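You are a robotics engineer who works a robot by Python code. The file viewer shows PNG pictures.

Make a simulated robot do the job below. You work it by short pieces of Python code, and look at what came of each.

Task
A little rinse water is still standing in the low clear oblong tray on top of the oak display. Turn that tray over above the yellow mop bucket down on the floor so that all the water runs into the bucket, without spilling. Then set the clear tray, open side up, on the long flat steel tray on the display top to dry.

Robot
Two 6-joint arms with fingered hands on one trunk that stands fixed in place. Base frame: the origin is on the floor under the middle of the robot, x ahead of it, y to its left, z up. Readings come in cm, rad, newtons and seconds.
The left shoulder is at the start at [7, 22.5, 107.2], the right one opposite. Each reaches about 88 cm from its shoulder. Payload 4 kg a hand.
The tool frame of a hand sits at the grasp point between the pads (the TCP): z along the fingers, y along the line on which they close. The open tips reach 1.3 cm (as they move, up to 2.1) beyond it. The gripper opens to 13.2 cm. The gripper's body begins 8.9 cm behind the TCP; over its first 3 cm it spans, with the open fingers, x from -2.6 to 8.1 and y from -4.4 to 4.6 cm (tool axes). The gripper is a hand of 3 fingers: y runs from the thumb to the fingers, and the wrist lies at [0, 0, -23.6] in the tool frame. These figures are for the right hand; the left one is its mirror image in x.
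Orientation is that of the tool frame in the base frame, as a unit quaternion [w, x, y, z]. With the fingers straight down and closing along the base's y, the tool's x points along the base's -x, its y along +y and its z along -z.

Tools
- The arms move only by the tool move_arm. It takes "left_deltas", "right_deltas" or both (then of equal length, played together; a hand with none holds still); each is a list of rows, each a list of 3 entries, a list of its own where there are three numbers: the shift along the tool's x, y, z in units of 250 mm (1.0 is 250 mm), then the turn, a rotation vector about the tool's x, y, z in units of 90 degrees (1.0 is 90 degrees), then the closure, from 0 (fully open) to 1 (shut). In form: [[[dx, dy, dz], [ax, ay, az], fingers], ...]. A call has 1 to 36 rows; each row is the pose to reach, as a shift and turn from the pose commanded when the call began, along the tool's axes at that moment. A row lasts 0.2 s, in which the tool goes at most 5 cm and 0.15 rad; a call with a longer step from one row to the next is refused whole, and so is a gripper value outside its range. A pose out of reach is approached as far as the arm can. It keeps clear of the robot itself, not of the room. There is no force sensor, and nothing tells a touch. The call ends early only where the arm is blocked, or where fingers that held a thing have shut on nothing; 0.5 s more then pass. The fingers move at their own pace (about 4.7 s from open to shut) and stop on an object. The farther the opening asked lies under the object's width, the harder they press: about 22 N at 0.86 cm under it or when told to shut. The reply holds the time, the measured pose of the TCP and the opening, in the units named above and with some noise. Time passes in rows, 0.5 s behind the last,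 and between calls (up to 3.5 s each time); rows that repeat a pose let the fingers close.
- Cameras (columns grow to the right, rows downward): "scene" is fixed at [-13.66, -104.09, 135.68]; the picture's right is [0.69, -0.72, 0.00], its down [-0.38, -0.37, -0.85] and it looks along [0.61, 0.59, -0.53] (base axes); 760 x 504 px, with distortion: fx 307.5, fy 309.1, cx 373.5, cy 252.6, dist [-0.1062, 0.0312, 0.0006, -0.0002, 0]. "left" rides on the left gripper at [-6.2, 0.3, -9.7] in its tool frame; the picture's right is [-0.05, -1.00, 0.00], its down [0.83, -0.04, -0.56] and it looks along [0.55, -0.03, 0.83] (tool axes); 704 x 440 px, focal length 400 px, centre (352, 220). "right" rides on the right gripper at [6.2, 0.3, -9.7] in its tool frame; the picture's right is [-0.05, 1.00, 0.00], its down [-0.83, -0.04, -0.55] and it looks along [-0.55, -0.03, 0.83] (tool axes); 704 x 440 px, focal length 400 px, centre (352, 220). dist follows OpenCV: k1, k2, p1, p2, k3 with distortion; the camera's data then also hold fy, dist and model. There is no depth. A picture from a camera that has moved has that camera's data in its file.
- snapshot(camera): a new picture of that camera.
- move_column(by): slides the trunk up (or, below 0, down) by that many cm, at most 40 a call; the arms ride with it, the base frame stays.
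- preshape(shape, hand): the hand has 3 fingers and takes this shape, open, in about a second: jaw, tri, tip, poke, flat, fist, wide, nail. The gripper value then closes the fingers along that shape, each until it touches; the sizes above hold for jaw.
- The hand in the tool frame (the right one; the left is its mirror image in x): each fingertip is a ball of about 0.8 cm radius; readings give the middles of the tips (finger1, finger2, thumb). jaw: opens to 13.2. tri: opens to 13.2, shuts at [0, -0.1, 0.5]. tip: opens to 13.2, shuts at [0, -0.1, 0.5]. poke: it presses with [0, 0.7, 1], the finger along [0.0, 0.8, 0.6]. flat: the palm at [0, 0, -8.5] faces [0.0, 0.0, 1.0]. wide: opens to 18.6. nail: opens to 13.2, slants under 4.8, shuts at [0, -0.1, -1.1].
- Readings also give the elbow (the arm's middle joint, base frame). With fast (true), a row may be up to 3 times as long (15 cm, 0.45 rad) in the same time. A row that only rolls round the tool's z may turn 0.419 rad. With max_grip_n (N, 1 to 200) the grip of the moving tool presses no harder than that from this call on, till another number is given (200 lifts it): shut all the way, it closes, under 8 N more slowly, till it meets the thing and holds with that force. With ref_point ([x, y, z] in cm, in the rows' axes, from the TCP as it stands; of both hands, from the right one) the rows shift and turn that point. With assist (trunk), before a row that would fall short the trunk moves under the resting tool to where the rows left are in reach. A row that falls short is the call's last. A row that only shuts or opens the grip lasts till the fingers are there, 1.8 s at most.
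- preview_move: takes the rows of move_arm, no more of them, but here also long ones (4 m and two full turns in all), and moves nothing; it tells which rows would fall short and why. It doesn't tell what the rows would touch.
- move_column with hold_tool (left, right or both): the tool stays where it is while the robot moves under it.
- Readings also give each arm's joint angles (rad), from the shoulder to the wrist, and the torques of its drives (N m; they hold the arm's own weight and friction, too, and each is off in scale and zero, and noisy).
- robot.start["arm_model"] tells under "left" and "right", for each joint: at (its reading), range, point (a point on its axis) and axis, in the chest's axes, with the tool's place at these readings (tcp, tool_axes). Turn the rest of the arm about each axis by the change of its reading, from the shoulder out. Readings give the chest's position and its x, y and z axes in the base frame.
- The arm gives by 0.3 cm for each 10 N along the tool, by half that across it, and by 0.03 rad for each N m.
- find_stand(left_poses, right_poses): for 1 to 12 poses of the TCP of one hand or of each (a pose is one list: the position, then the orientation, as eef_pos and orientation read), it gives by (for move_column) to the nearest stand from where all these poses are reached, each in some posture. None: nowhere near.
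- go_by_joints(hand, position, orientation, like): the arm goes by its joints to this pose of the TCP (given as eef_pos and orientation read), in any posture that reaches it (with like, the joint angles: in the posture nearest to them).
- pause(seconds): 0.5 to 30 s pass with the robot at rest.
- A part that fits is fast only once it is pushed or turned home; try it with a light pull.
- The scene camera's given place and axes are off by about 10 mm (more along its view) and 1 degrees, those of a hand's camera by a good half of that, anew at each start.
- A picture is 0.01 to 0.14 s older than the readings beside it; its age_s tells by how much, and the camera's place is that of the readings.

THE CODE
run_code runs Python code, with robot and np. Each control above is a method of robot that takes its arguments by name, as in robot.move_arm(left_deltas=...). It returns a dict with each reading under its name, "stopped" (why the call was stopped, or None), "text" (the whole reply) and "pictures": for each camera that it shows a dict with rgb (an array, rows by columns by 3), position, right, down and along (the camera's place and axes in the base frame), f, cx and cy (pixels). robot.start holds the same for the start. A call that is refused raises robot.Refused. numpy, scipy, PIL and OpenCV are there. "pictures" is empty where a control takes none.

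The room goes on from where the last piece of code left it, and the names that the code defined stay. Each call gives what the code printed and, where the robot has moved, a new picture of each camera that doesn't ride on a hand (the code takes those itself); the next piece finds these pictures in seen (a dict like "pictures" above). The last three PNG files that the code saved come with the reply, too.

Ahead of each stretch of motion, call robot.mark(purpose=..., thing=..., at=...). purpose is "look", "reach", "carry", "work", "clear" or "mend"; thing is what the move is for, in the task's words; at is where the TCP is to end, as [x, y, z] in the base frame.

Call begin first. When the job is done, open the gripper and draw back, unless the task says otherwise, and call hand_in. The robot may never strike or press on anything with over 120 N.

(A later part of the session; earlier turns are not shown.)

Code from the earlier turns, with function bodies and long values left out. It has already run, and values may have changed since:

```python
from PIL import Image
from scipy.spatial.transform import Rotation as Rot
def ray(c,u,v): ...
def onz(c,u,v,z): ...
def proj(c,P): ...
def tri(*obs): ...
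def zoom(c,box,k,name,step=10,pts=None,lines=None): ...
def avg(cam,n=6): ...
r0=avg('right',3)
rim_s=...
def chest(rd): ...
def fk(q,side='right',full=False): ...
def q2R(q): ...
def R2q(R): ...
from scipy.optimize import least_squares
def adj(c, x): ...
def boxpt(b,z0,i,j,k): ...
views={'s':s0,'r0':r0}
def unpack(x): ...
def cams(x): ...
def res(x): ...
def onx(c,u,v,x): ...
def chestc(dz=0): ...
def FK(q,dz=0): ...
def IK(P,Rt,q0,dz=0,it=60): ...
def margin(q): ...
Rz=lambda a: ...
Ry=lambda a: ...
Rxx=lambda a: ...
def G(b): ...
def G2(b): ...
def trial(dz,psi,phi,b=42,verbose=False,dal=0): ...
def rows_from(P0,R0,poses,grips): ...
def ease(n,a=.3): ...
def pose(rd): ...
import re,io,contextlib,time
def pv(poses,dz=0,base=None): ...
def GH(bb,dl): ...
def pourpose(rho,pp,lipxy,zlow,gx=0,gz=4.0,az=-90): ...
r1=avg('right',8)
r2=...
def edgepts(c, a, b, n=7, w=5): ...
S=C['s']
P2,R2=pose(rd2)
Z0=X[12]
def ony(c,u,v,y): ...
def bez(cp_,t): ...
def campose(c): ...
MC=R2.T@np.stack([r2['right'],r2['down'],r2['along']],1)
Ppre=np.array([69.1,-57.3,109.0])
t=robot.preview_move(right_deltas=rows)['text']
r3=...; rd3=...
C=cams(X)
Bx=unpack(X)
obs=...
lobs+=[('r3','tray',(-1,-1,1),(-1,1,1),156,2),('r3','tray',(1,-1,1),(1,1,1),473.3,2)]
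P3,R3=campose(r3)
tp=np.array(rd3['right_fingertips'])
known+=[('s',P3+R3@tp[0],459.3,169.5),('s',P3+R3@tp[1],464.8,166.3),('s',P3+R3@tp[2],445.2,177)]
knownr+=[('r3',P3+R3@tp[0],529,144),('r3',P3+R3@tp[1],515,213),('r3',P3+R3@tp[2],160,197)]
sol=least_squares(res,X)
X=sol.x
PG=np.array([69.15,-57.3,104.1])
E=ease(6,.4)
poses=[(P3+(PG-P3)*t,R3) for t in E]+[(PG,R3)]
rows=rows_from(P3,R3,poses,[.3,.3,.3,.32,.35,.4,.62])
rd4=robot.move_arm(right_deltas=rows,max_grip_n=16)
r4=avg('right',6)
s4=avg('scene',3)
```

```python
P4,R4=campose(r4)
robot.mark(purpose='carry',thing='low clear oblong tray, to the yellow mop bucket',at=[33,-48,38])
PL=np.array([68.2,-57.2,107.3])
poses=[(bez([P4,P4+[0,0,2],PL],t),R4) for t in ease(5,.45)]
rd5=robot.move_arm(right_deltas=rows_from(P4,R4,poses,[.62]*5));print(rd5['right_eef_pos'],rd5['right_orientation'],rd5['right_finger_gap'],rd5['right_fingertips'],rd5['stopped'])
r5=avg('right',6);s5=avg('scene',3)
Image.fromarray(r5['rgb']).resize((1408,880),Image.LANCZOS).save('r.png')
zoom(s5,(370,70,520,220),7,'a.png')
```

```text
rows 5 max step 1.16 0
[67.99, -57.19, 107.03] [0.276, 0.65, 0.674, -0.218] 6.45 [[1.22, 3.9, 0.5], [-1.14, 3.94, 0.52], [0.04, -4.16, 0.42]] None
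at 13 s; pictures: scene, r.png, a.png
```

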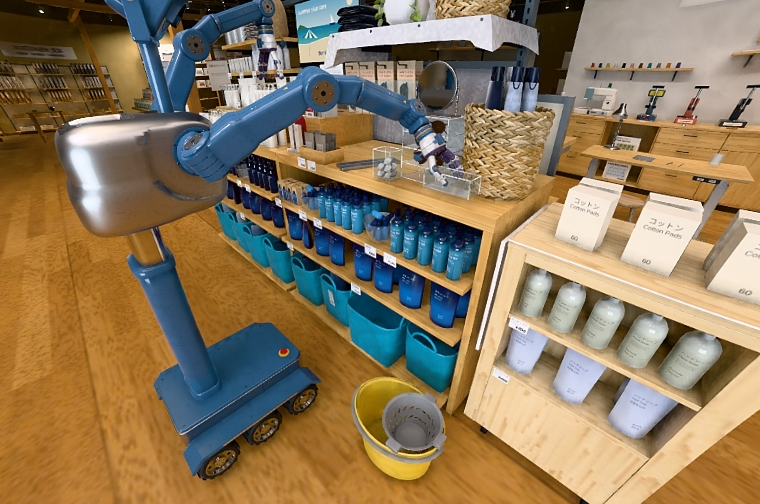

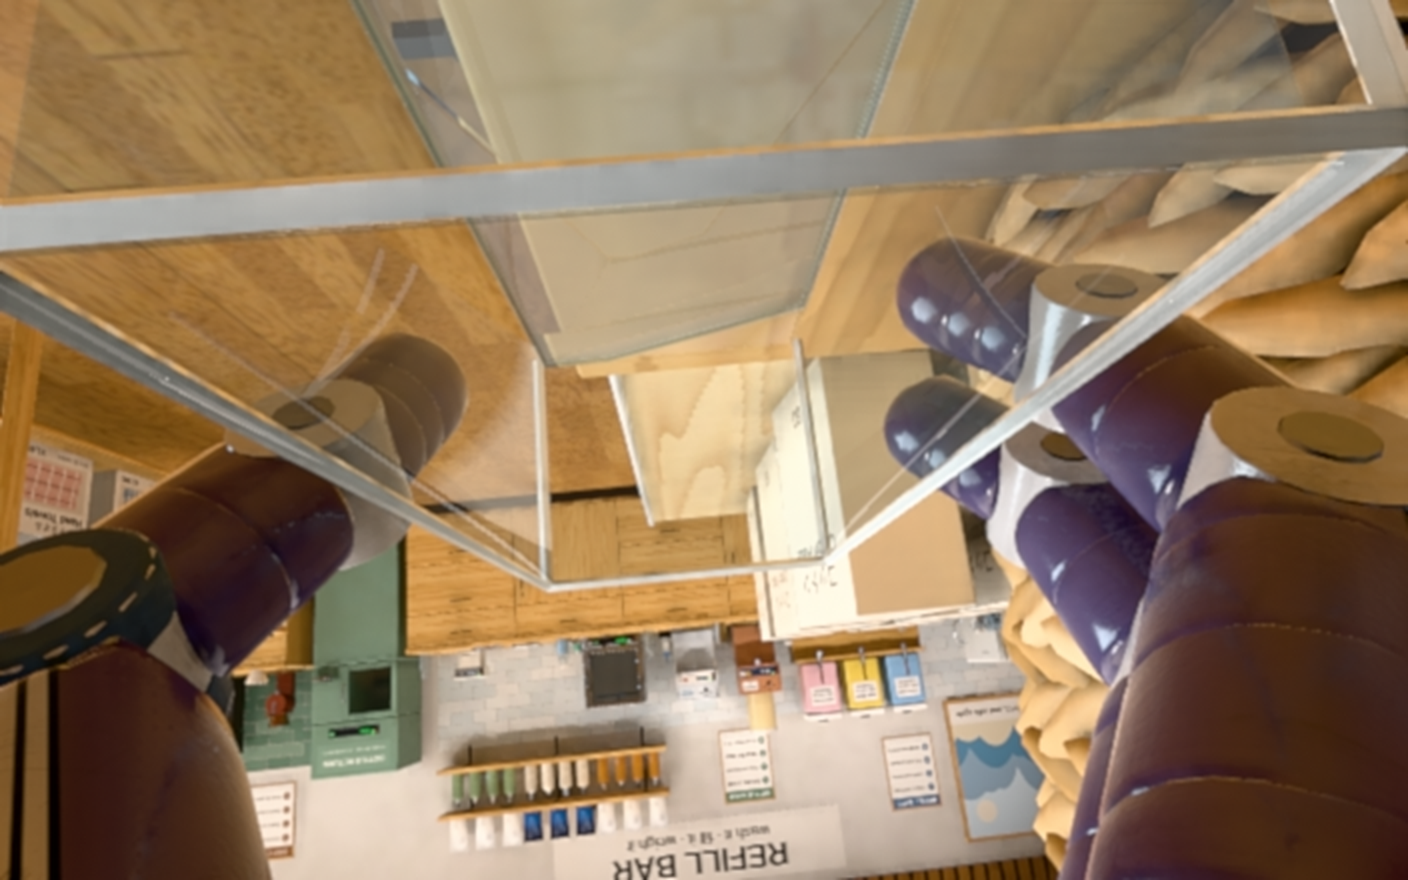

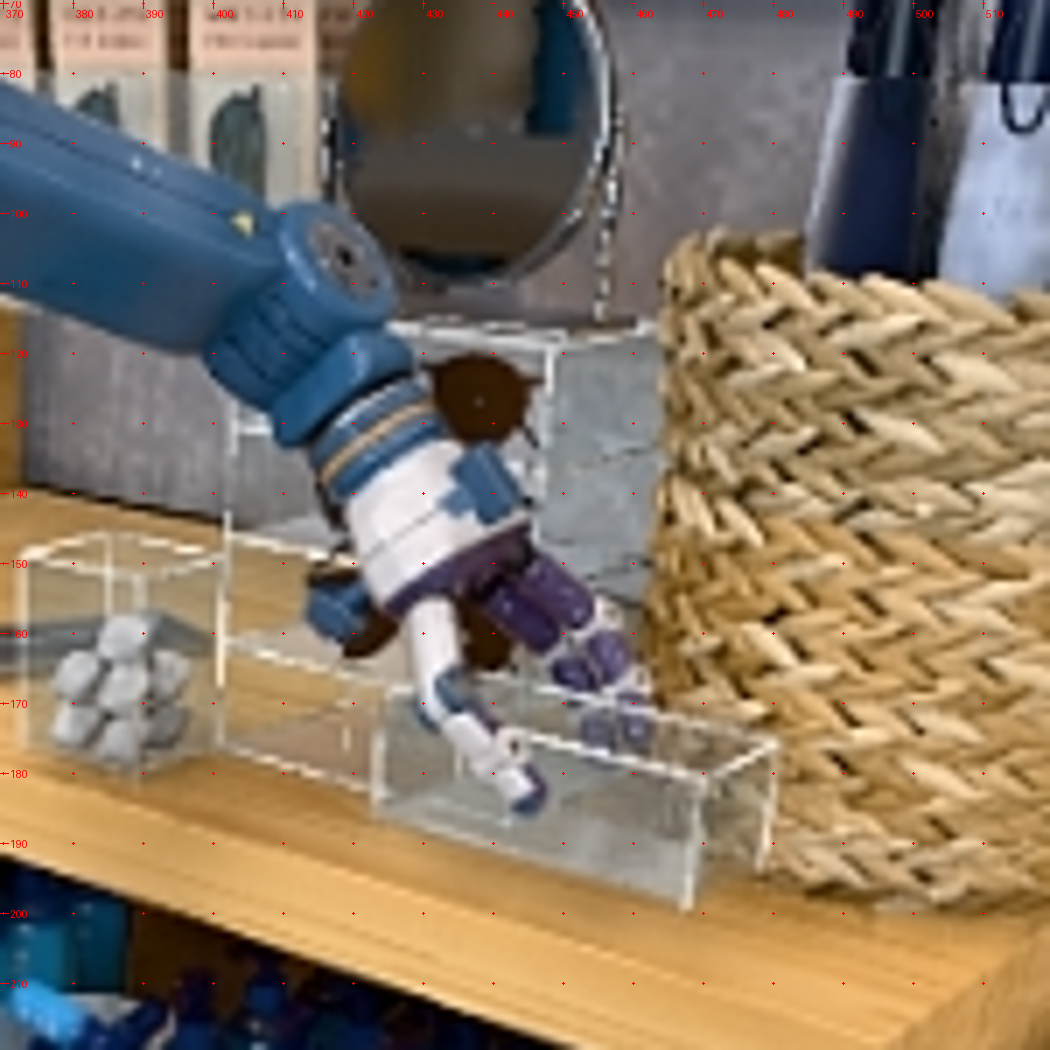

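```python
P5,R5=campose(r5)
Rt0=Rz(-90);Tb=np.array([69.13,-57.43,100.13])
GG=Rt0.T@R4; gT=Rt0.T@(P4-Tb); print(gT,Rot.from_matrix(GG.T@GH(41,5)).as_rotvec(degrees=True))
corn=np.array([[i*8.25,j*3.45,k*5.9] for i in(-1,1) for j in(-1,1) for k in(0,1)])-gT
LIP=np.array([8.2,3.4,5.9])-gT
def pourpose(rho,pp,zlow,az=-90,lipxy=(34.3,-56.7)):
    Rtr=Rz(az)@G2(90-pp)@Rz(-rho)@G2(41).T
    lip=Rtr@LIP
    P=np.array([lipxy[0]-lip[0],lipxy[1]-lip[1],zlow-(corn@Rtr.T)[:,2].min()])
    return P,Rtr@GG,Rtr,P+lip
keys=[(0,49,33),(30,49,33),(60,47,33),(90,41,33),(120,30,33),(150,10,33.5),(170,-10,37),(180,-22,42),(180,-26,43.5),(180,-30,45),(180,-34,47),(180,-38,49)]
for k in keys:
    P,Rh,Rtr,lip=pourpose(*k);print(k,P.round(1),'wrist',(P-23.6*Rh[:,2]).round(1),'lipz',lip[2].round(1),'N',Rtr[:,2].round(2),'up',Rtr[2].round(2),round(np.degrees(np.arccos(min(1,Rtr[2,2])))))
for az in (-90,-100,-110,-80):
  for dz in (-28,-32,-36):
    print(az,dz,pv([(np.array([48,-52,92+dz]),R4),(np.array([40,-49,76+dz]),R4)]+[pourpose(*k,az=-90+(az+90)*k[0]/180)[:2] for k in keys],dz,(P5,R5)))
```

```text
[-0.142  0.064  4.128] [-0.292 -0.15   0.331]
(0, 49, 33) [ 31.  -48.4  37.1] wrist [ 29.  -33.   54.9] lipz 38.9 N [-0. -0.  1.] up [0. 0. 1.] 0
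(30, 49, 33) [ 27.7 -50.4  38.6] wrist [ 26.  -35.7  57. ] lipz 38.6 N [0.33 0.07 0.94] up [-0.07 -0.33  0.94] 20
(60, 47, 33) [ 26.2 -53.3  40.1] wrist [ 25.3 -38.5  58.4] lipz 37.6 N [0.57 0.27 0.78] up [-0.22 -0.59  0.78] 39
(90, 41, 33) [ 26.8 -55.8  41.2] wrist [ 26.9 -39.3  58.1] lipz 36.0 N [0.66 0.57 0.5 ] up [-0.43 -0.75  0.5 ] 60
(120, 30, 33) [ 29.5 -56.4  41.4] wrist [ 30.5 -36.9  54.6] lipz 33.6 N [0.57 0.82 0.09] up [-0.65 -0.75  0.09] 85
(150, 10, 33.5) [ 33.5 -54.   42.3] wrist [ 35.2 -31.   47.3] lipz 33.6 N [ 0.33  0.84 -0.43] up [-0.76 -0.49 -0.43] 115
(170, -10, 37) [ 36.3 -51.3  44.1] wrist [ 38.2 -28.   40.3] lipz 37.0 N [ 0.11  0.63 -0.77] up [-0.62 -0.17 -0.77] 140
(180, -22, 42) [ 37.6 -50.1  47.4] wrist [ 39.6 -28.3  38.5] lipz 42.0 N [-0.    0.45 -0.89] up [-0.45 -0.   -0.89] 153
(180, -26, 43.5) [ 37.6 -49.7  48.4] wrist [ 39.6 -28.6  38. ] lipz 43.5 N [-0.    0.39 -0.92] up [-0.39 -0.   -0.92] 157
(180, -30, 45) [ 37.6 -49.4  49.4] wrist [ 39.6 -29.1  37.6] lipz 45.0 N [ 0.    0.33 -0.95] up [-0.33 -0.   -0.95] 161
(180, -34, 47) [ 37.6 -49.1  50.9] wrist [ 39.6 -29.6  37.7] lipz 47.0 N [ 0.    0.26 -0.97] up [-0.26 -0.   -0.97] 165
(180, -38, 49) [ 37.6 -48.8  52.3] wrist [ 39.6 -30.4  37.8] lipz 49.0 N [ 0.    0.19 -0.98] up [-0.19 -0.   -0.98] 169
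-90 -28 10:shoul1.2
-90 -32 10:shoul1.5
-90 -36 10:shoul1.6
-100 -28 10:stret0.7
-100 -32 12:shoul0.5
-100 -36 12:shoul0.6
-110 -28 9:stret0.6
-110 -32 10:stret0.5
-110 -36 12:shoul1.1
-80 -28 10:shoul1.6
-80 -32 10:shoul1.6
-80 -36 5:postu0.9
at 13 s; pictures: scene
```

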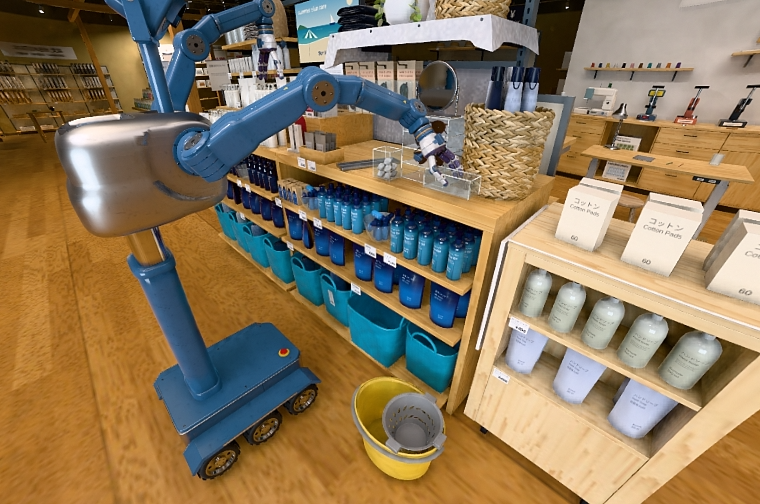

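```python
from scipy.interpolate import PchipInterpolator
def mkpour(pend=-27,azend=-100):
    K=np.array([(0,0,49,33,-95,34.3,-56.7),(30,30,49,33,-95,34.3,-56.7),(60,60,46,33,-95,34.3,-56.7),(90,90,39,33,-95,34.3,-56.7),(122,120,28,33,-95,34.3,-56.7),(157,148,9,33.5,-96,34,-57),(188,169,-11,38,-98,33.3,-58.3),(208,180,pend,44.5,azend,32.7,-59.5)],float)
    f=PchipInterpolator(K[:,0],K[:,1:])
    def at(u):
        k=f(u);return pourpose(k[0],k[1],k[2],k[3],k[4:6])
    return at
def pvt(poses,dz,base):
    with contextlib.redirect_stdout(io.StringIO()):
        rows=rows_from(*base,[(np.array(P)-[0,0,dz],Rm) for P,Rm in poses],[.62]*len(poses))
    return robot.preview_move(right_deltas=rows)['text'].split('\n')[0][:220]
for pend,azend in ((-27,-100),(-30,-103),(-33,-105)):
    at=mkpour(pend,azend)
    for dz in (-30,-33):
        print(pend,dz,pvt([(np.array([48,-52,92+dz]),R4),(np.array([40,-49,76+dz]),R4)]+[at(u)[:2] for u in np.linspace(0,208,32)],dz,(P5,R5)))
at=mkpour(-28,-102);q=np.array([1.5,.3,0,1.8,-2.1,-.85,1.9])
for u in np.linspace(0,208,14):
    P,Rh,Rtr,lip=at(u);q,e=IK(P,Rh,q,-20);print(round(u),q.round(2),round(e,3),P.round(1),round(np.degrees(np.arccos(min(1,Rtr[2,2])))))
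```

```text
-27 -30 every row is in reach
-27 -33 every row is in reach
-30 -30 right hand would fall short: row 34 (row 34: joint 5 at its end (1 is at the shoulder); short by 0.4 cm and 0.035 rad; the last pose is in reach with the trunk moved by -5.0 cm; with assist the robot looks for a place fr
-30 -33 every row is in reach
-33 -30 right hand would fall short: row 34 (row 34: the arm is stretched; short by 1.2 cm and 0.192 rad; no clear posture reaches the last pose from here; it does with the tool turned by [0.07, 0.279, 0.436] rad about the base 
-33 -33 right hand would fall short: row 34 (row 34: joint 5 at its end (1 is at the shoulder); short by 0.5 cm and 0.07 rad; no clear posture reaches the last pose from here; it does with the tool turned by [0.244, -0.087, 0.01
0 [ 1.65  0.45  0.    1.96 -2.3  -0.93  2.01] 0.0 [ 31.7 -48.1  37.1] 0
16 [ 1.68  0.56  0.    2.02 -2.39 -0.98  1.72] 0.0 [ 29.7 -48.8  37.8] 10
32 [ 1.73  0.7   0.    2.07 -2.46 -1.02  1.37] 0.0 [ 28.1 -50.   38.7] 21
48 [ 1.77  0.82  0.    2.09 -2.49 -1.06  0.99] 0.0 [ 27.  -51.4  39.4] 31
64 [ 1.8   0.89  0.    2.08 -2.48 -1.1   0.63] 0.0 [ 26.4 -52.9  40.2] 42
80 [ 1.8   0.87  0.    2.05 -2.42 -1.12  0.33] 0.0 [ 26.6 -54.3  40.8] 54
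96 [ 1.76  0.78  0.    2.   -2.33 -1.13  0.07] 0.0 [ 27.3 -55.3  41.2] 66
112 [ 1.69  0.64  0.    1.92 -2.19 -1.13 -0.17] 0.0 [ 28.6 -55.8  41.3] 78
128 [ 1.6   0.47  0.    1.81 -2.01 -1.15 -0.41] 0.0 [ 30.2 -55.6  41.2] 91
144 [ 1.51  0.33  0.    1.68 -1.81 -1.24 -0.67] 0.0 [ 31.8 -54.9  41.9] 105
160 [ 1.39  0.23  0.    1.49 -1.64 -1.37 -0.95] 0.0 [ 33.5 -53.9  42.3] 118
176 [ 1.29  0.18  0.    1.3  -1.54 -1.54 -1.22] 0.0 [ 34.9 -53.3  43.6] 131
192 [ 1.17  0.16  0.    1.07 -1.5  -1.75 -1.5 ] 0.0 [ 36.2 -53.   45.6] 144
208 [ 1.04  0.19  0.    0.79 -1.54 -1.98 -1.81] 0.0 [ 37.5 -53.2  49.2] 159
at 13 s; pictures: scene
```

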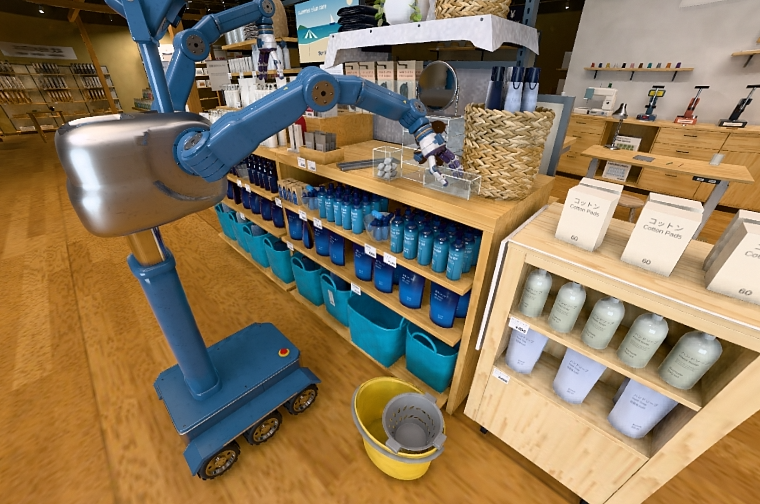

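```python
at=mkpour(-27,-101)
Pb,Rb=at(0)[:2]
Pe=Pb+[0.3,0,31.5]
E=ease(26,.3)
poses=[(bez([P5,[47,-55,111],[44,-51,103],Pe],t),Rz(-5*t)@R4) for t in E]
print(np.round([p_ for p_,_ in poses][::2],1).tolist())
rows=rows_from(P5,R5,poses,[.62]*len(E))
t=robot.preview_move(right_deltas=rows)['text'];print(t)
if 'every row' in t:
    rd6=robot.move_arm(right_deltas=rows);print(rd6['text'])
    r6=avg('right',6);s6=avg('scene',3)
    Image.fromarray(r6['rgb']).resize((1408,880),Image.LANCZOS).save('r.png')
    P6,R6=campose(r6);S=cams(X)['s']
    zoom(s6,(280,220,470,490),4,'a.png',step=20,pts=proj(S,P6+corn@(R6@GG.T).T))
```

```text
[[68.2, -57.2, 107.0], [67.0, -57.1, 107.2], [63.7, -56.7, 107.7], [58.8, -55.9, 107.9], [54.1, -55.0, 107.2], [50.1, -54.0, 105.3], [46.6, -52.9, 102.2], [43.5, -51.8, 97.7], [40.6, -50.7, 91.6], [37.5, -49.7, 84.0], [34.6, -48.8, 76.0], [32.7, -48.3, 70.5], [32.0, -48.1, 68.7]]
rows 26 max step 4.44 0.008
every row is in reach
right fingertips at the last pose, as now bent (base frame): [[36.1, -47.8, 67.6], [35.8, -49.6, 69.2], [27.8, -48.4, 68.0]]
clock: 18.8
left_eef_pos: [54.99, 22.44, 136.2]
left_orientation: [-0.002, 0.0, 1.0, 0.0]
left_finger_gap: 13.17
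left_shape: jaw
left_fingertips: [[-1.2, 7.44, 0.55], [1.17, 7.38, 0.53], [0.06, -7.63, 0.41]]
left_joint angles: [2.71, 0.0, 0.0, 0.792, 0.0, -1.904, 1.571]
left_joint torques: [10.91, -0.11, -0.03, -3.07, 0.04, 0.01, 0.06]
left_elbow: [23.4, 22.38, 147.32]
right_eef_pos: [32.06, -48.21, 68.54]
right_orientation: [0.265, 0.677, 0.648, -0.227]
right_finger_gap: 6.45
right_shape: jaw
right_fingertips: [[1.15, 3.91, 0.5], [-1.14, 3.94, 0.52], [0.04, -4.16, 0.42]]
right_joint angles: [1.632, 0.463, 0.0, 1.963, -2.337, -0.946, 2.04]
right_joint torques: [17.89, -0.68, -0.3, 0.47, 0.29, -0.68, 0.05]
right_elbow: [35.99, -36.72, 117.92]
right joints allow a turn about the tool's z of: [0.873, -4.887]
trunk travel left (down, up): [-72.5, 11.5]
chest position: [2.27, 0.11, 119.2]
chest axes: [[0.9998, 0.0, -0.0192], [0.0, 1.0, 0.0001], [0.0192, -0.0001, 0.9998]]
at 19 s; pictures: scene, r.png, a.png
```

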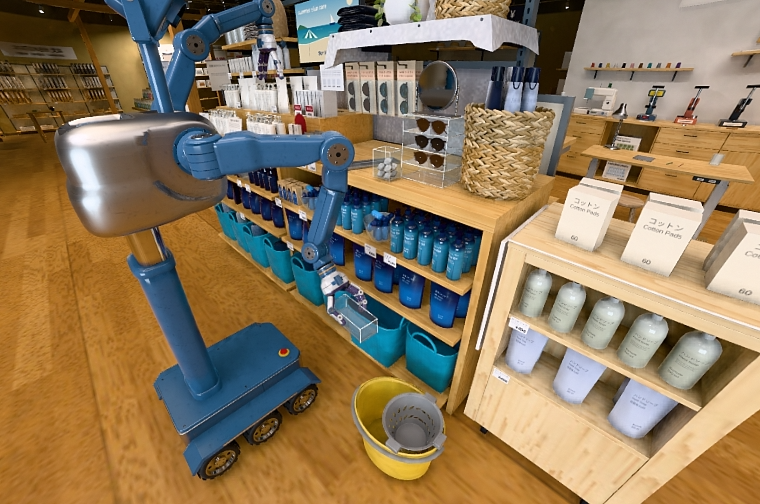

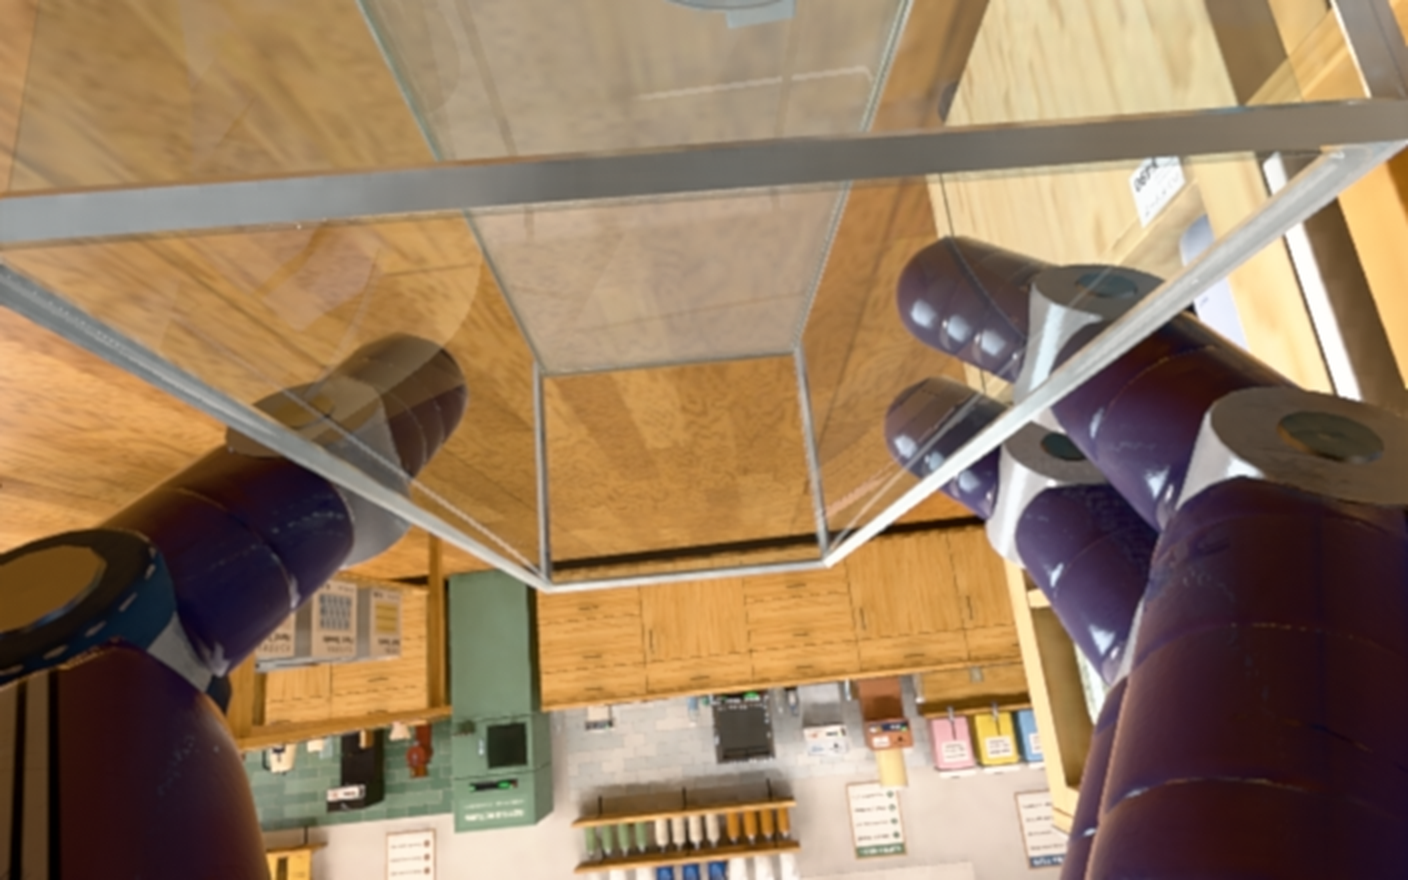

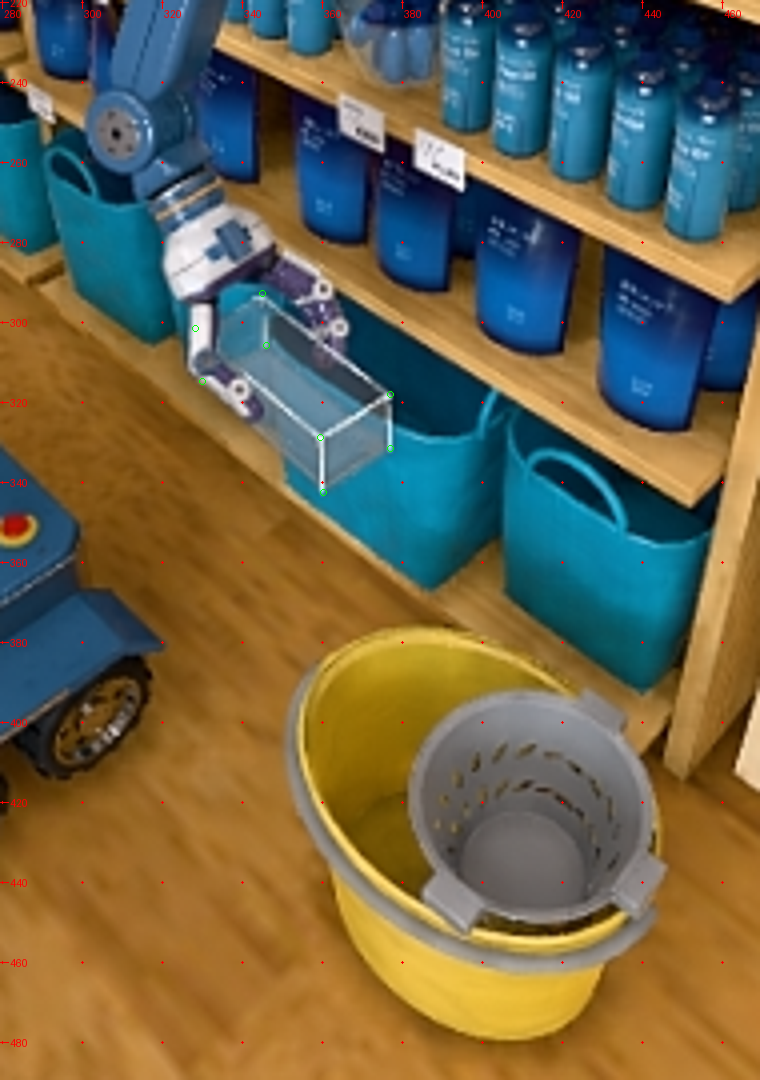

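```python
RC=lambda c:adj(c,X[6:12])
print('far clip',tri((RC(r2),215.5,33),(S,442.5,442.5),(RC(r6),380.5,12)))
rd7=robot.move_column(by=-31);print(rd7['text'])
r7=avg('right',6);s7=avg('scene',3)
Image.fromarray(r7['rgb']).resize((1408,880),Image.LANCZOS).save('r.png')
P7,R7=campose(r7)
zoom(s7,(280,280,470,490),5,'a.png',step=20,pts=proj(S,P7+corn@(R7@GG.T).T))
```

```text
far clip (array([ 38.27, -84.93,  27.94]), [np.float64(0.19), np.float64(0.34), np.float64(0.44)])
clock: 23.2
left_eef_pos: [54.91, 22.4, 105.27]
left_orientation: [-0.001, 0.0, 1.0, 0.0]
left_finger_gap: 13.17
left_shape: jaw
left_fingertips: [[-1.2, 7.44, 0.55], [1.17, 7.38, 0.53], [0.06, -7.63, 0.41]]
left_joint angles: [2.684, 0.0, 0.0, 0.752, 0.0, -1.918, 1.571]
left_joint torques: [10.72, 1.04, -0.08, -3.05, 0.05, 0.07, 0.05]
left_elbow: [23.84, 22.55, 116.35]
right_eef_pos: [31.89, -48.34, 37.75]
right_orientation: [0.265, 0.677, 0.648, -0.227]
right_finger_gap: 6.45
right_shape: jaw
right_fingertips: [[1.15, 3.91, 0.5], [-1.14, 3.94, 0.52], [0.04, -4.16, 0.42]]
right_joint angles: [1.637, 0.457, 0.0, 1.951, -2.323, -0.935, 2.025]
right_joint torques: [17.3, -1.92, -0.92, -0.44, 0.21, -0.62, 0.11]
right_elbow: [35.9, -36.95, 87.24]
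trunk travel left (down, up): [-41.5, 42.5]
chest position: [1.66, 0.11, 88.26]
chest axes: [[0.9998, 0.0, -0.019], [0.0, 1.0, 0.0002], [0.019, -0.0002, 0.9998]]
at 23 s; pictures: scene, r.png, a.png
```

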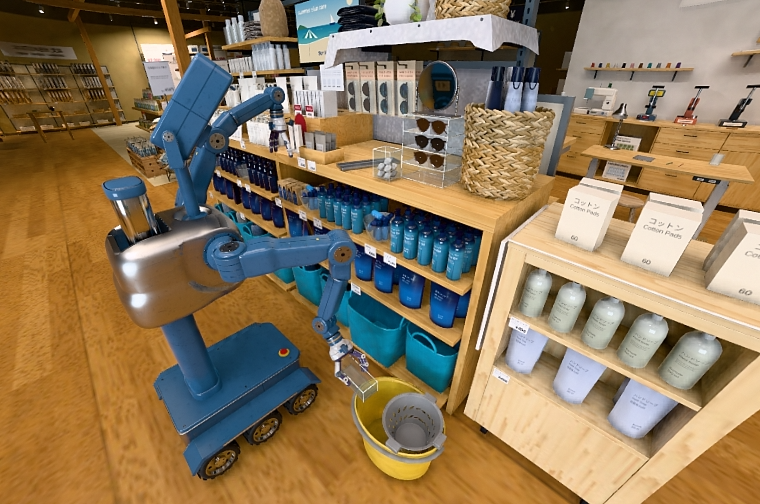

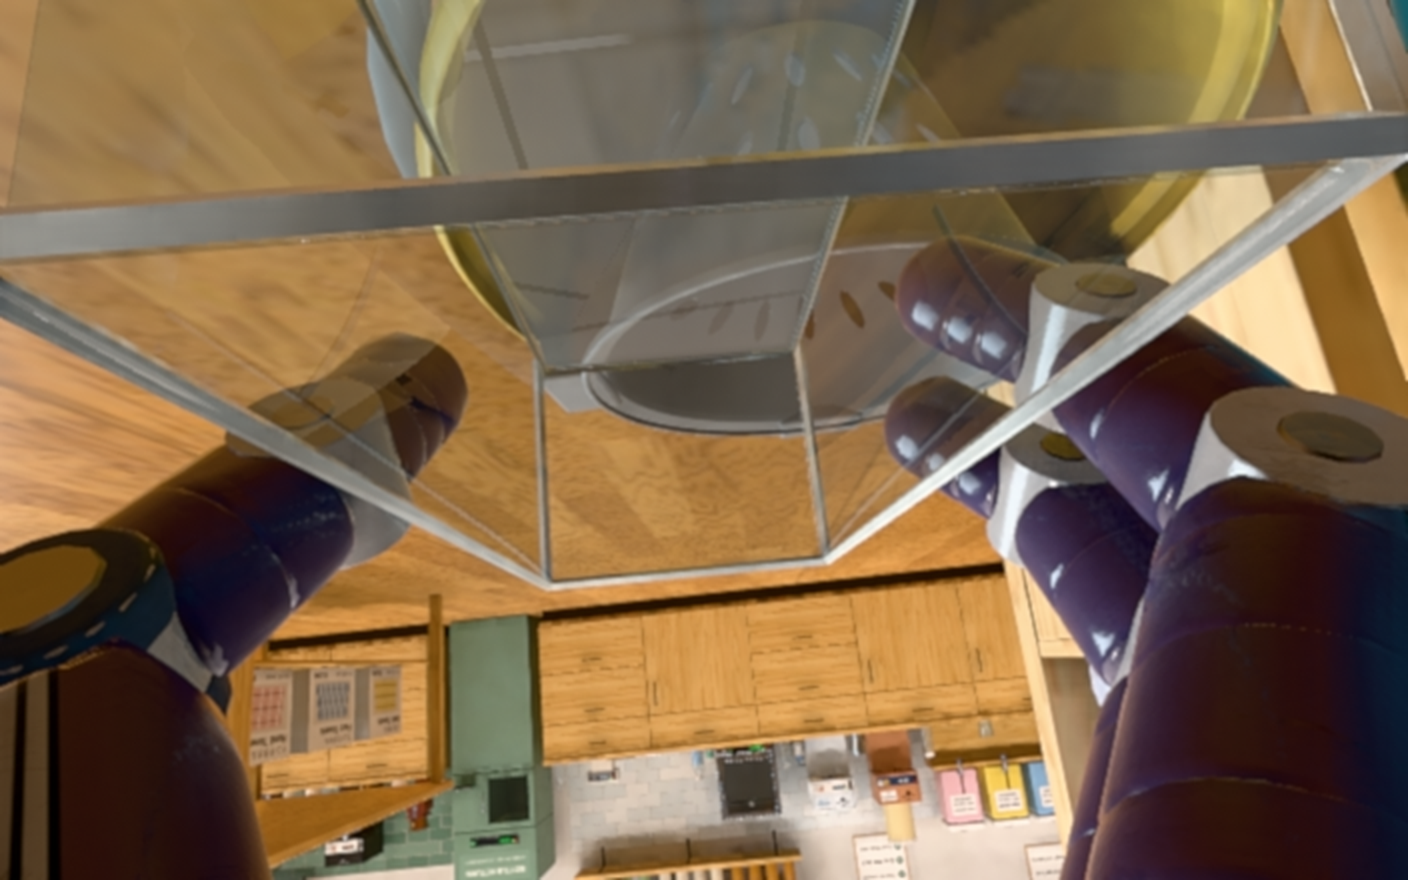

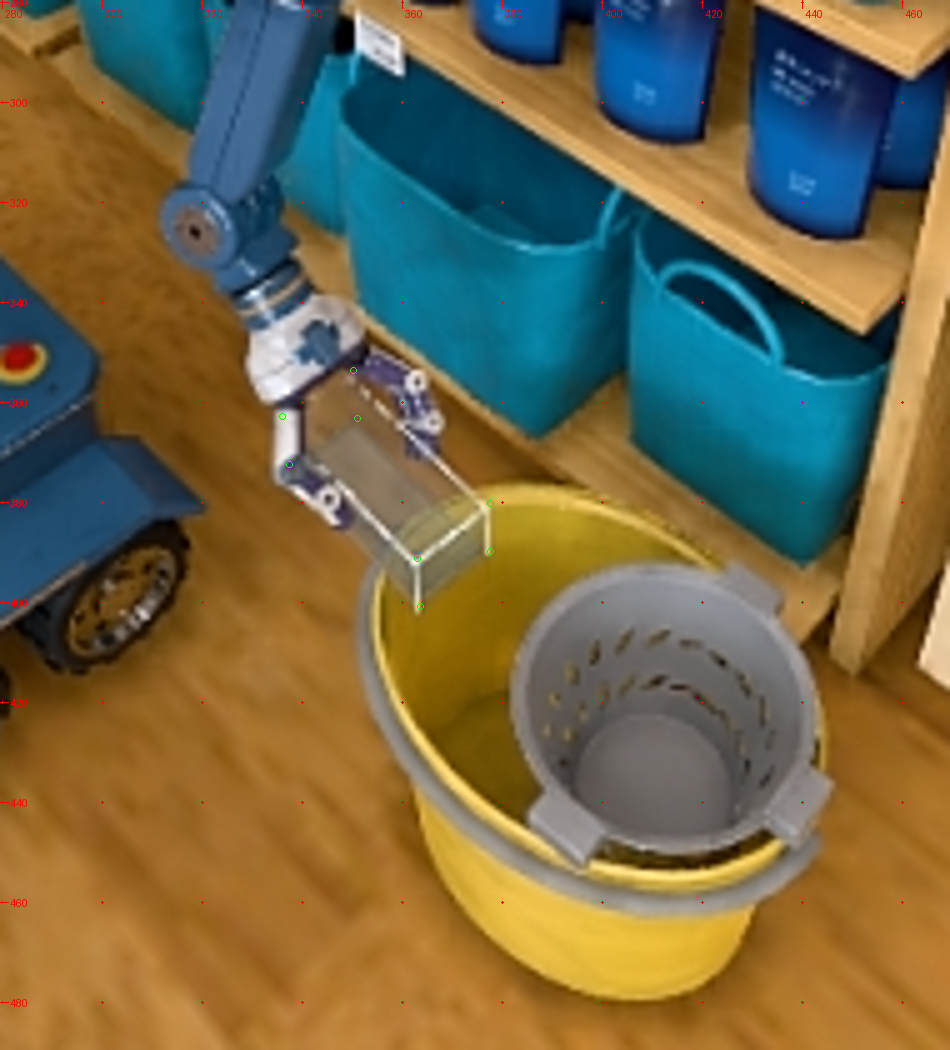

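```python
c7=RC(r7)
print('clip',tri((c7,283,205),(S,396,451.8)))
for z in (26,27,28):
    print(z,'wringer',np.round([onz(c7,u,v,z+.8) for u,v in [(440,122),(400,130),(340,147),(300,170),(293,188)]],1)[:,:2].tolist(),'rim',np.round([onz(c7,u,v,z) for u,v in [(222,5),(212,55),(220,115),(636,5),(615,55),(575,110)]],1)[:,:2].tolist())
    print('   s wringer',np.round([onz(S,u,v,z+.8) for u,v in [(382,420),(386,405),(397,394.5)]],1)[:,:2].tolist(),np.round([onz(S,u,v,z) for u,v in rim_s],1)[[0,1,2,3,4,5,6,14,15,16],:2].tolist())
```

```text
clip (array([ 24.5 , -75.49,  28.49]), [np.float64(0.2), np.float64(0.2)])
26 wringer [[39.4, -65.2], [36.3, -65.7], [31.4, -67.5], [27.3, -71.2], [25.8, -75.6]] rim [[27.0, -52.5], [25.2, -55.8], [23.4, -61.8], [48.9, -56.0], [50.3, -60.4], [51.0, -67.4]]
   s wringer [[30.0, -63.7], [35.5, -60.6], [41.9, -60.7]] [[28.2, -50.5], [30.8, -48.7], [35.0, -47.1], [39.5, -47.9], [45.0, -51.4], [48.3, -56.8], [49.7, -62.1], [23.1, -66.7], [23.2, -61.5], [25.2, -55.2]]
27 wringer [[38.9, -63.3], [36.1, -63.8], [31.5, -65.4], [27.7, -68.9], [26.3, -73.0]] rim [[27.4, -51.5], [25.7, -54.6], [24.0, -60.3], [47.8, -54.8], [49.1, -58.9], [49.8, -65.5]]
   s wringer [[29.6, -64.0], [35.0, -61.0], [41.4, -61.1]] [[27.8, -51.0], [30.3, -49.2], [34.6, -47.7], [39.0, -48.4], [44.4, -51.8], [47.8, -57.2], [49.1, -62.5], [22.8, -67.0], [22.9, -61.9], [24.8, -55.7]]
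28 wringer [[38.5, -61.4], [35.8, -61.9], [31.6, -63.4], [28.1, -66.6], [26.7, -70.4]] rim [[27.8, -50.5], [26.2, -53.4], [24.6, -58.7], [46.8, -53.6], [48.0, -57.5], [48.7, -63.6]]
   s wringer [[29.2, -64.4], [34.6, -61.4], [40.9, -61.5]] [[27.4, -51.5], [29.9, -49.7], [34.1, -48.2], [38.5, -49.0], [43.9, -52.3], [47.2, -57.7], [48.5, -62.9], [22.4, -67.4], [22.5, -62.3], [24.5, -56.1]]
at 23 s; pictures: none, as the robot has not moved
```

```python
robot.mark(purpose='work',thing='turn the clear tray over above the yellow mop bucket',at=at(208)[0].round(1).tolist())
du=np.array([1.5,4,6.5,7.2,7.2,7.2,7.2,7.2,7.2,7,6.6,6,5.4,4.8,4.2,3.6,3,2.6,2.2,1.8,1.2]);U=np.cumsum(du);print(U[-1])
off=P7-at(0)[0]
poses=[(at(u)[0]+off*max(0,1-u/50),at(u)[1]) for u in U]
rows=rows_from(P7,R7,poses,[.62]*len(U))
t=robot.preview_move(right_deltas=rows)['text'];print(t)
if 'every row' in t:
    rd8=robot.move_arm(right_deltas=rows)
    r8a=robot.snapshot(camera='right')['pictures']['right'];s8=robot.snapshot(camera='scene')['pictures']['scene']
    print(rd8['text'])
    r8=avg('right',6)
    Image.fromarray(r8a['rgb']).resize((1408,880),Image.LANCZOS).save('r.png')
    P8,R8=campose(r8);print(P8,poses[-1][0],P8+R8@GG.T@LIP)
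    zoom(s8,(280,280,470,490),5,'a.png',step=20)
```

```text
103.60000000000001
rows 21 max step 1.0 0.127
every row is in reach
right fingertips at the last pose, as now bent (base frame): [[26.0, -53.5, 38.1], [28.3, -53.4, 37.6], [28.6, -58.5, 44.0]]
clock: 27.8
left_eef_pos: [54.99, 22.35, 105.11]
left_orientation: [-0.001, 0.0, 1.0, 0.0]
left_finger_gap: 13.17
left_shape: jaw
left_fingertips: [[-1.2, 7.44, 0.55], [1.17, 7.38, 0.53], [0.06, -7.63, 0.41]]
left_joint angles: [2.684, 0.0, 0.0, 0.754, 0.0, -1.916, 1.571]
left_joint torques: [10.69, 0.15, -0.01, -3.26, 0.03, 0.03, 0.06]
left_elbow: [23.84, 22.55, 116.35]
right_eef_pos: [27.86, -55.54, 41.01]
right_orientation: [-0.077, -0.064, 0.903, -0.418]
right_finger_gap: 6.45
right_shape: jaw
right_fingertips: [[1.19, 3.95, 0.44], [-1.14, 3.94, 0.52], [0.04, -4.16, 0.42]]
right_joint angles: [1.679, 0.686, 0.0, 1.941, -2.272, -1.103, -0.003]
right_joint torques: [16.13, -1.27, -0.55, 0.06, 0.26, -0.82, -0.01]
right_elbow: [32.4, -43.15, 88.33]
right joints allow a turn about the tool's z of: [2.967, -2.967]
trunk travel left (down, up): [-41.5, 42.5]
chest position: [1.67, 0.11, 88.26]
chest axes: [[0.9998, 0.0, -0.0192], [0.0, 1.0, 0.0001], [0.0192, -0.0001, 0.9998]]
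[ 27.851 -55.421  41.141] [ 27.869 -55.569  41.31 ] [ 34.3   -56.504  34.731]
at 31 s; pictures: scene, r.png, a.png
```

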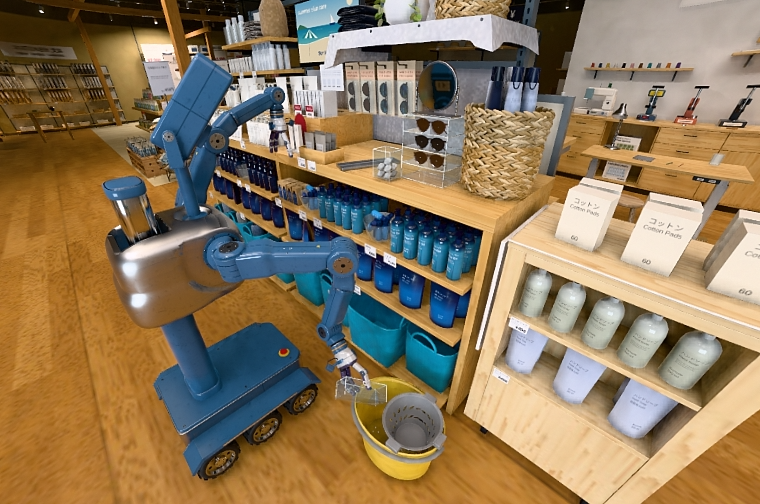

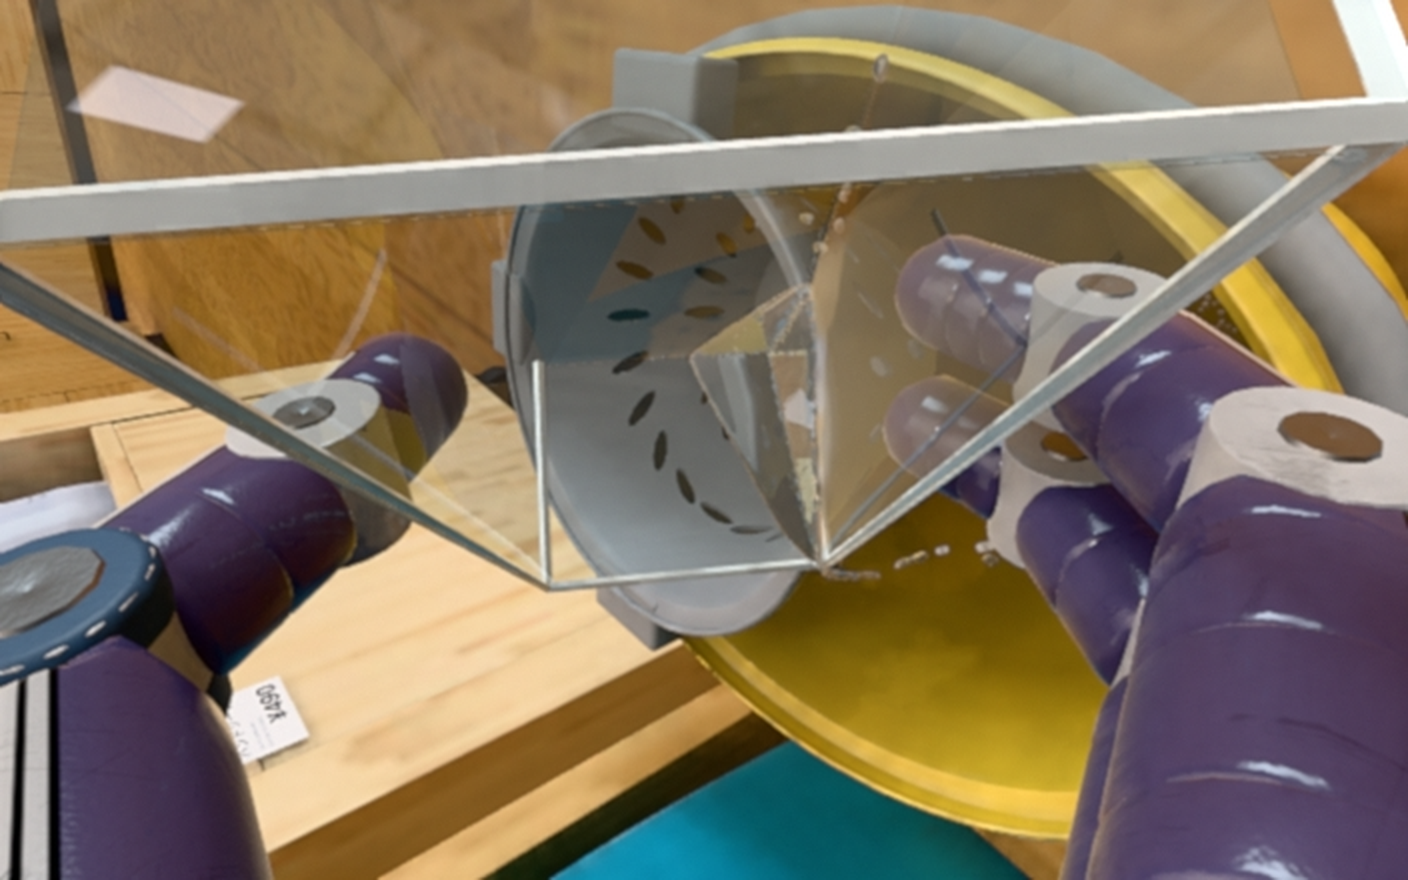

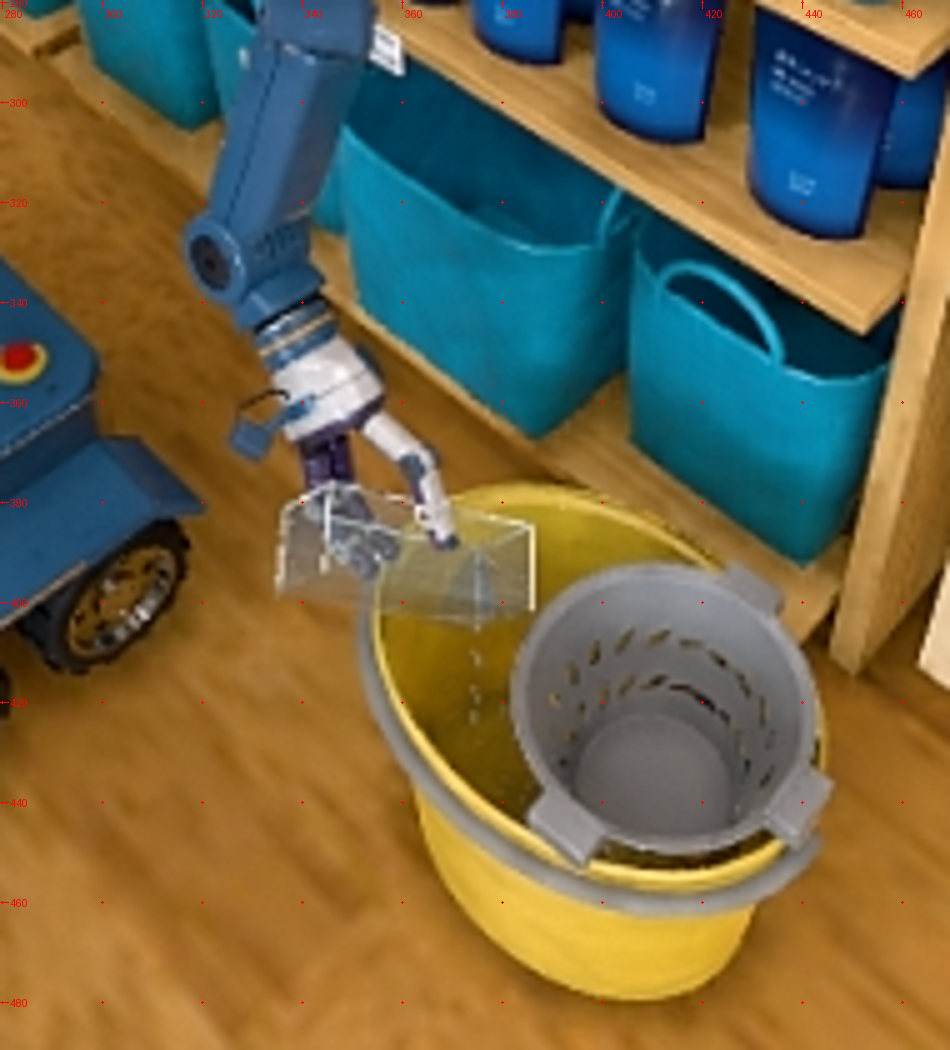

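```python
du=np.array([.8,1.2]+[1.5]*16+[1.8,2.2,2.8,3.5,4.3,5,5.6,6,6,6,6,6,6,5.5,4.6,3.5,2.3,1.0]);u0=U[-1]
U2=u0+np.cumsum(du)*(208-u0)/du.sum()
Pc,Rc=at(u0)[:2]
poses=[at(u)[:2] for u in U2]
rows=rows_from(Pc,Rc,poses,[.62]*len(U2))
t=robot.preview_move(right_deltas=rows)['text'];print(t)
if 'every row' in t:
    rd9=robot.move_arm(right_deltas=rows)
    r9a=robot.snapshot(camera='right')['pictures']['right'];s9=robot.snapshot(camera='scene')['pictures']['scene']
    print(rd9['text'])
    Image.fromarray(r9a['rgb']).resize((1408,880),Image.LANCZOS).save('r.png')
    P9,R9=campose(r9a);print(P9,poses[-1][0],P9+R9@GG.T@LIP,np.degrees(np.arccos((R9@GG.T)[2,2])))
    zoom(s9,(280,280,470,490),5,'a.png',step=20)
```

```text
rows 36 max step 1.1 0.101
every row is in reach
right fingertips at the last pose, as now bent (base frame): [[33.4, -52.0, 50.2], [33.3, -53.1, 48.1], [41.3, -54.6, 49.4]]
clock: 43.4
left_eef_pos: [55.0, 22.36, 105.1]
left_orientation: [-0.001, 0.0, 1.0, 0.0]
left_finger_gap: 13.17
left_shape: jaw
left_fingertips: [[-1.2, 7.44, 0.55], [1.17, 7.38, 0.53], [0.06, -7.63, 0.41]]
left_joint angles: [2.684, 0.0, 0.0, 0.754, 0.0, -1.916, 1.571]
left_joint torques: [10.58, 0.04, -0.19, -3.37, 0.1, -0.04, 0.07]
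left_elbow: [23.84, 22.55, 116.35]
right_eef_pos: [37.33, -53.19, 49.07]
right_orientation: [0.674, 0.306, -0.422, 0.523]
right_finger_gap: 6.45
right_shape: jaw
right_fingertips: [[1.19, 3.95, 0.44], [-1.14, 3.94, 0.52], [0.04, -4.16, 0.42]]
right_joint angles: [1.018, 0.185, 0.0, 0.775, -1.543, -1.963, -1.799]
right_joint torques: [19.02, 1.61, -0.86, -2.76, -0.26, -1.0, 0.07]
right_elbow: [32.5, -28.13, 68.96]
right joints allow a turn about the tool's z of: [4.887, -1.047]
trunk travel left (down, up): [-41.5, 42.5]
chest position: [1.68, 0.11, 88.26]
chest axes: [[0.9998, 0.0, -0.0192], [0.0, 1.0, 0.0001], [0.0192, -0.0001, 0.9998]]
[ 37.471 -53.114  49.154] [ 37.324 -53.196  49.287] [ 32.837 -59.423  44.403] 157.99055293702142
at 44 s; pictures: scene, r.png, a.png
```

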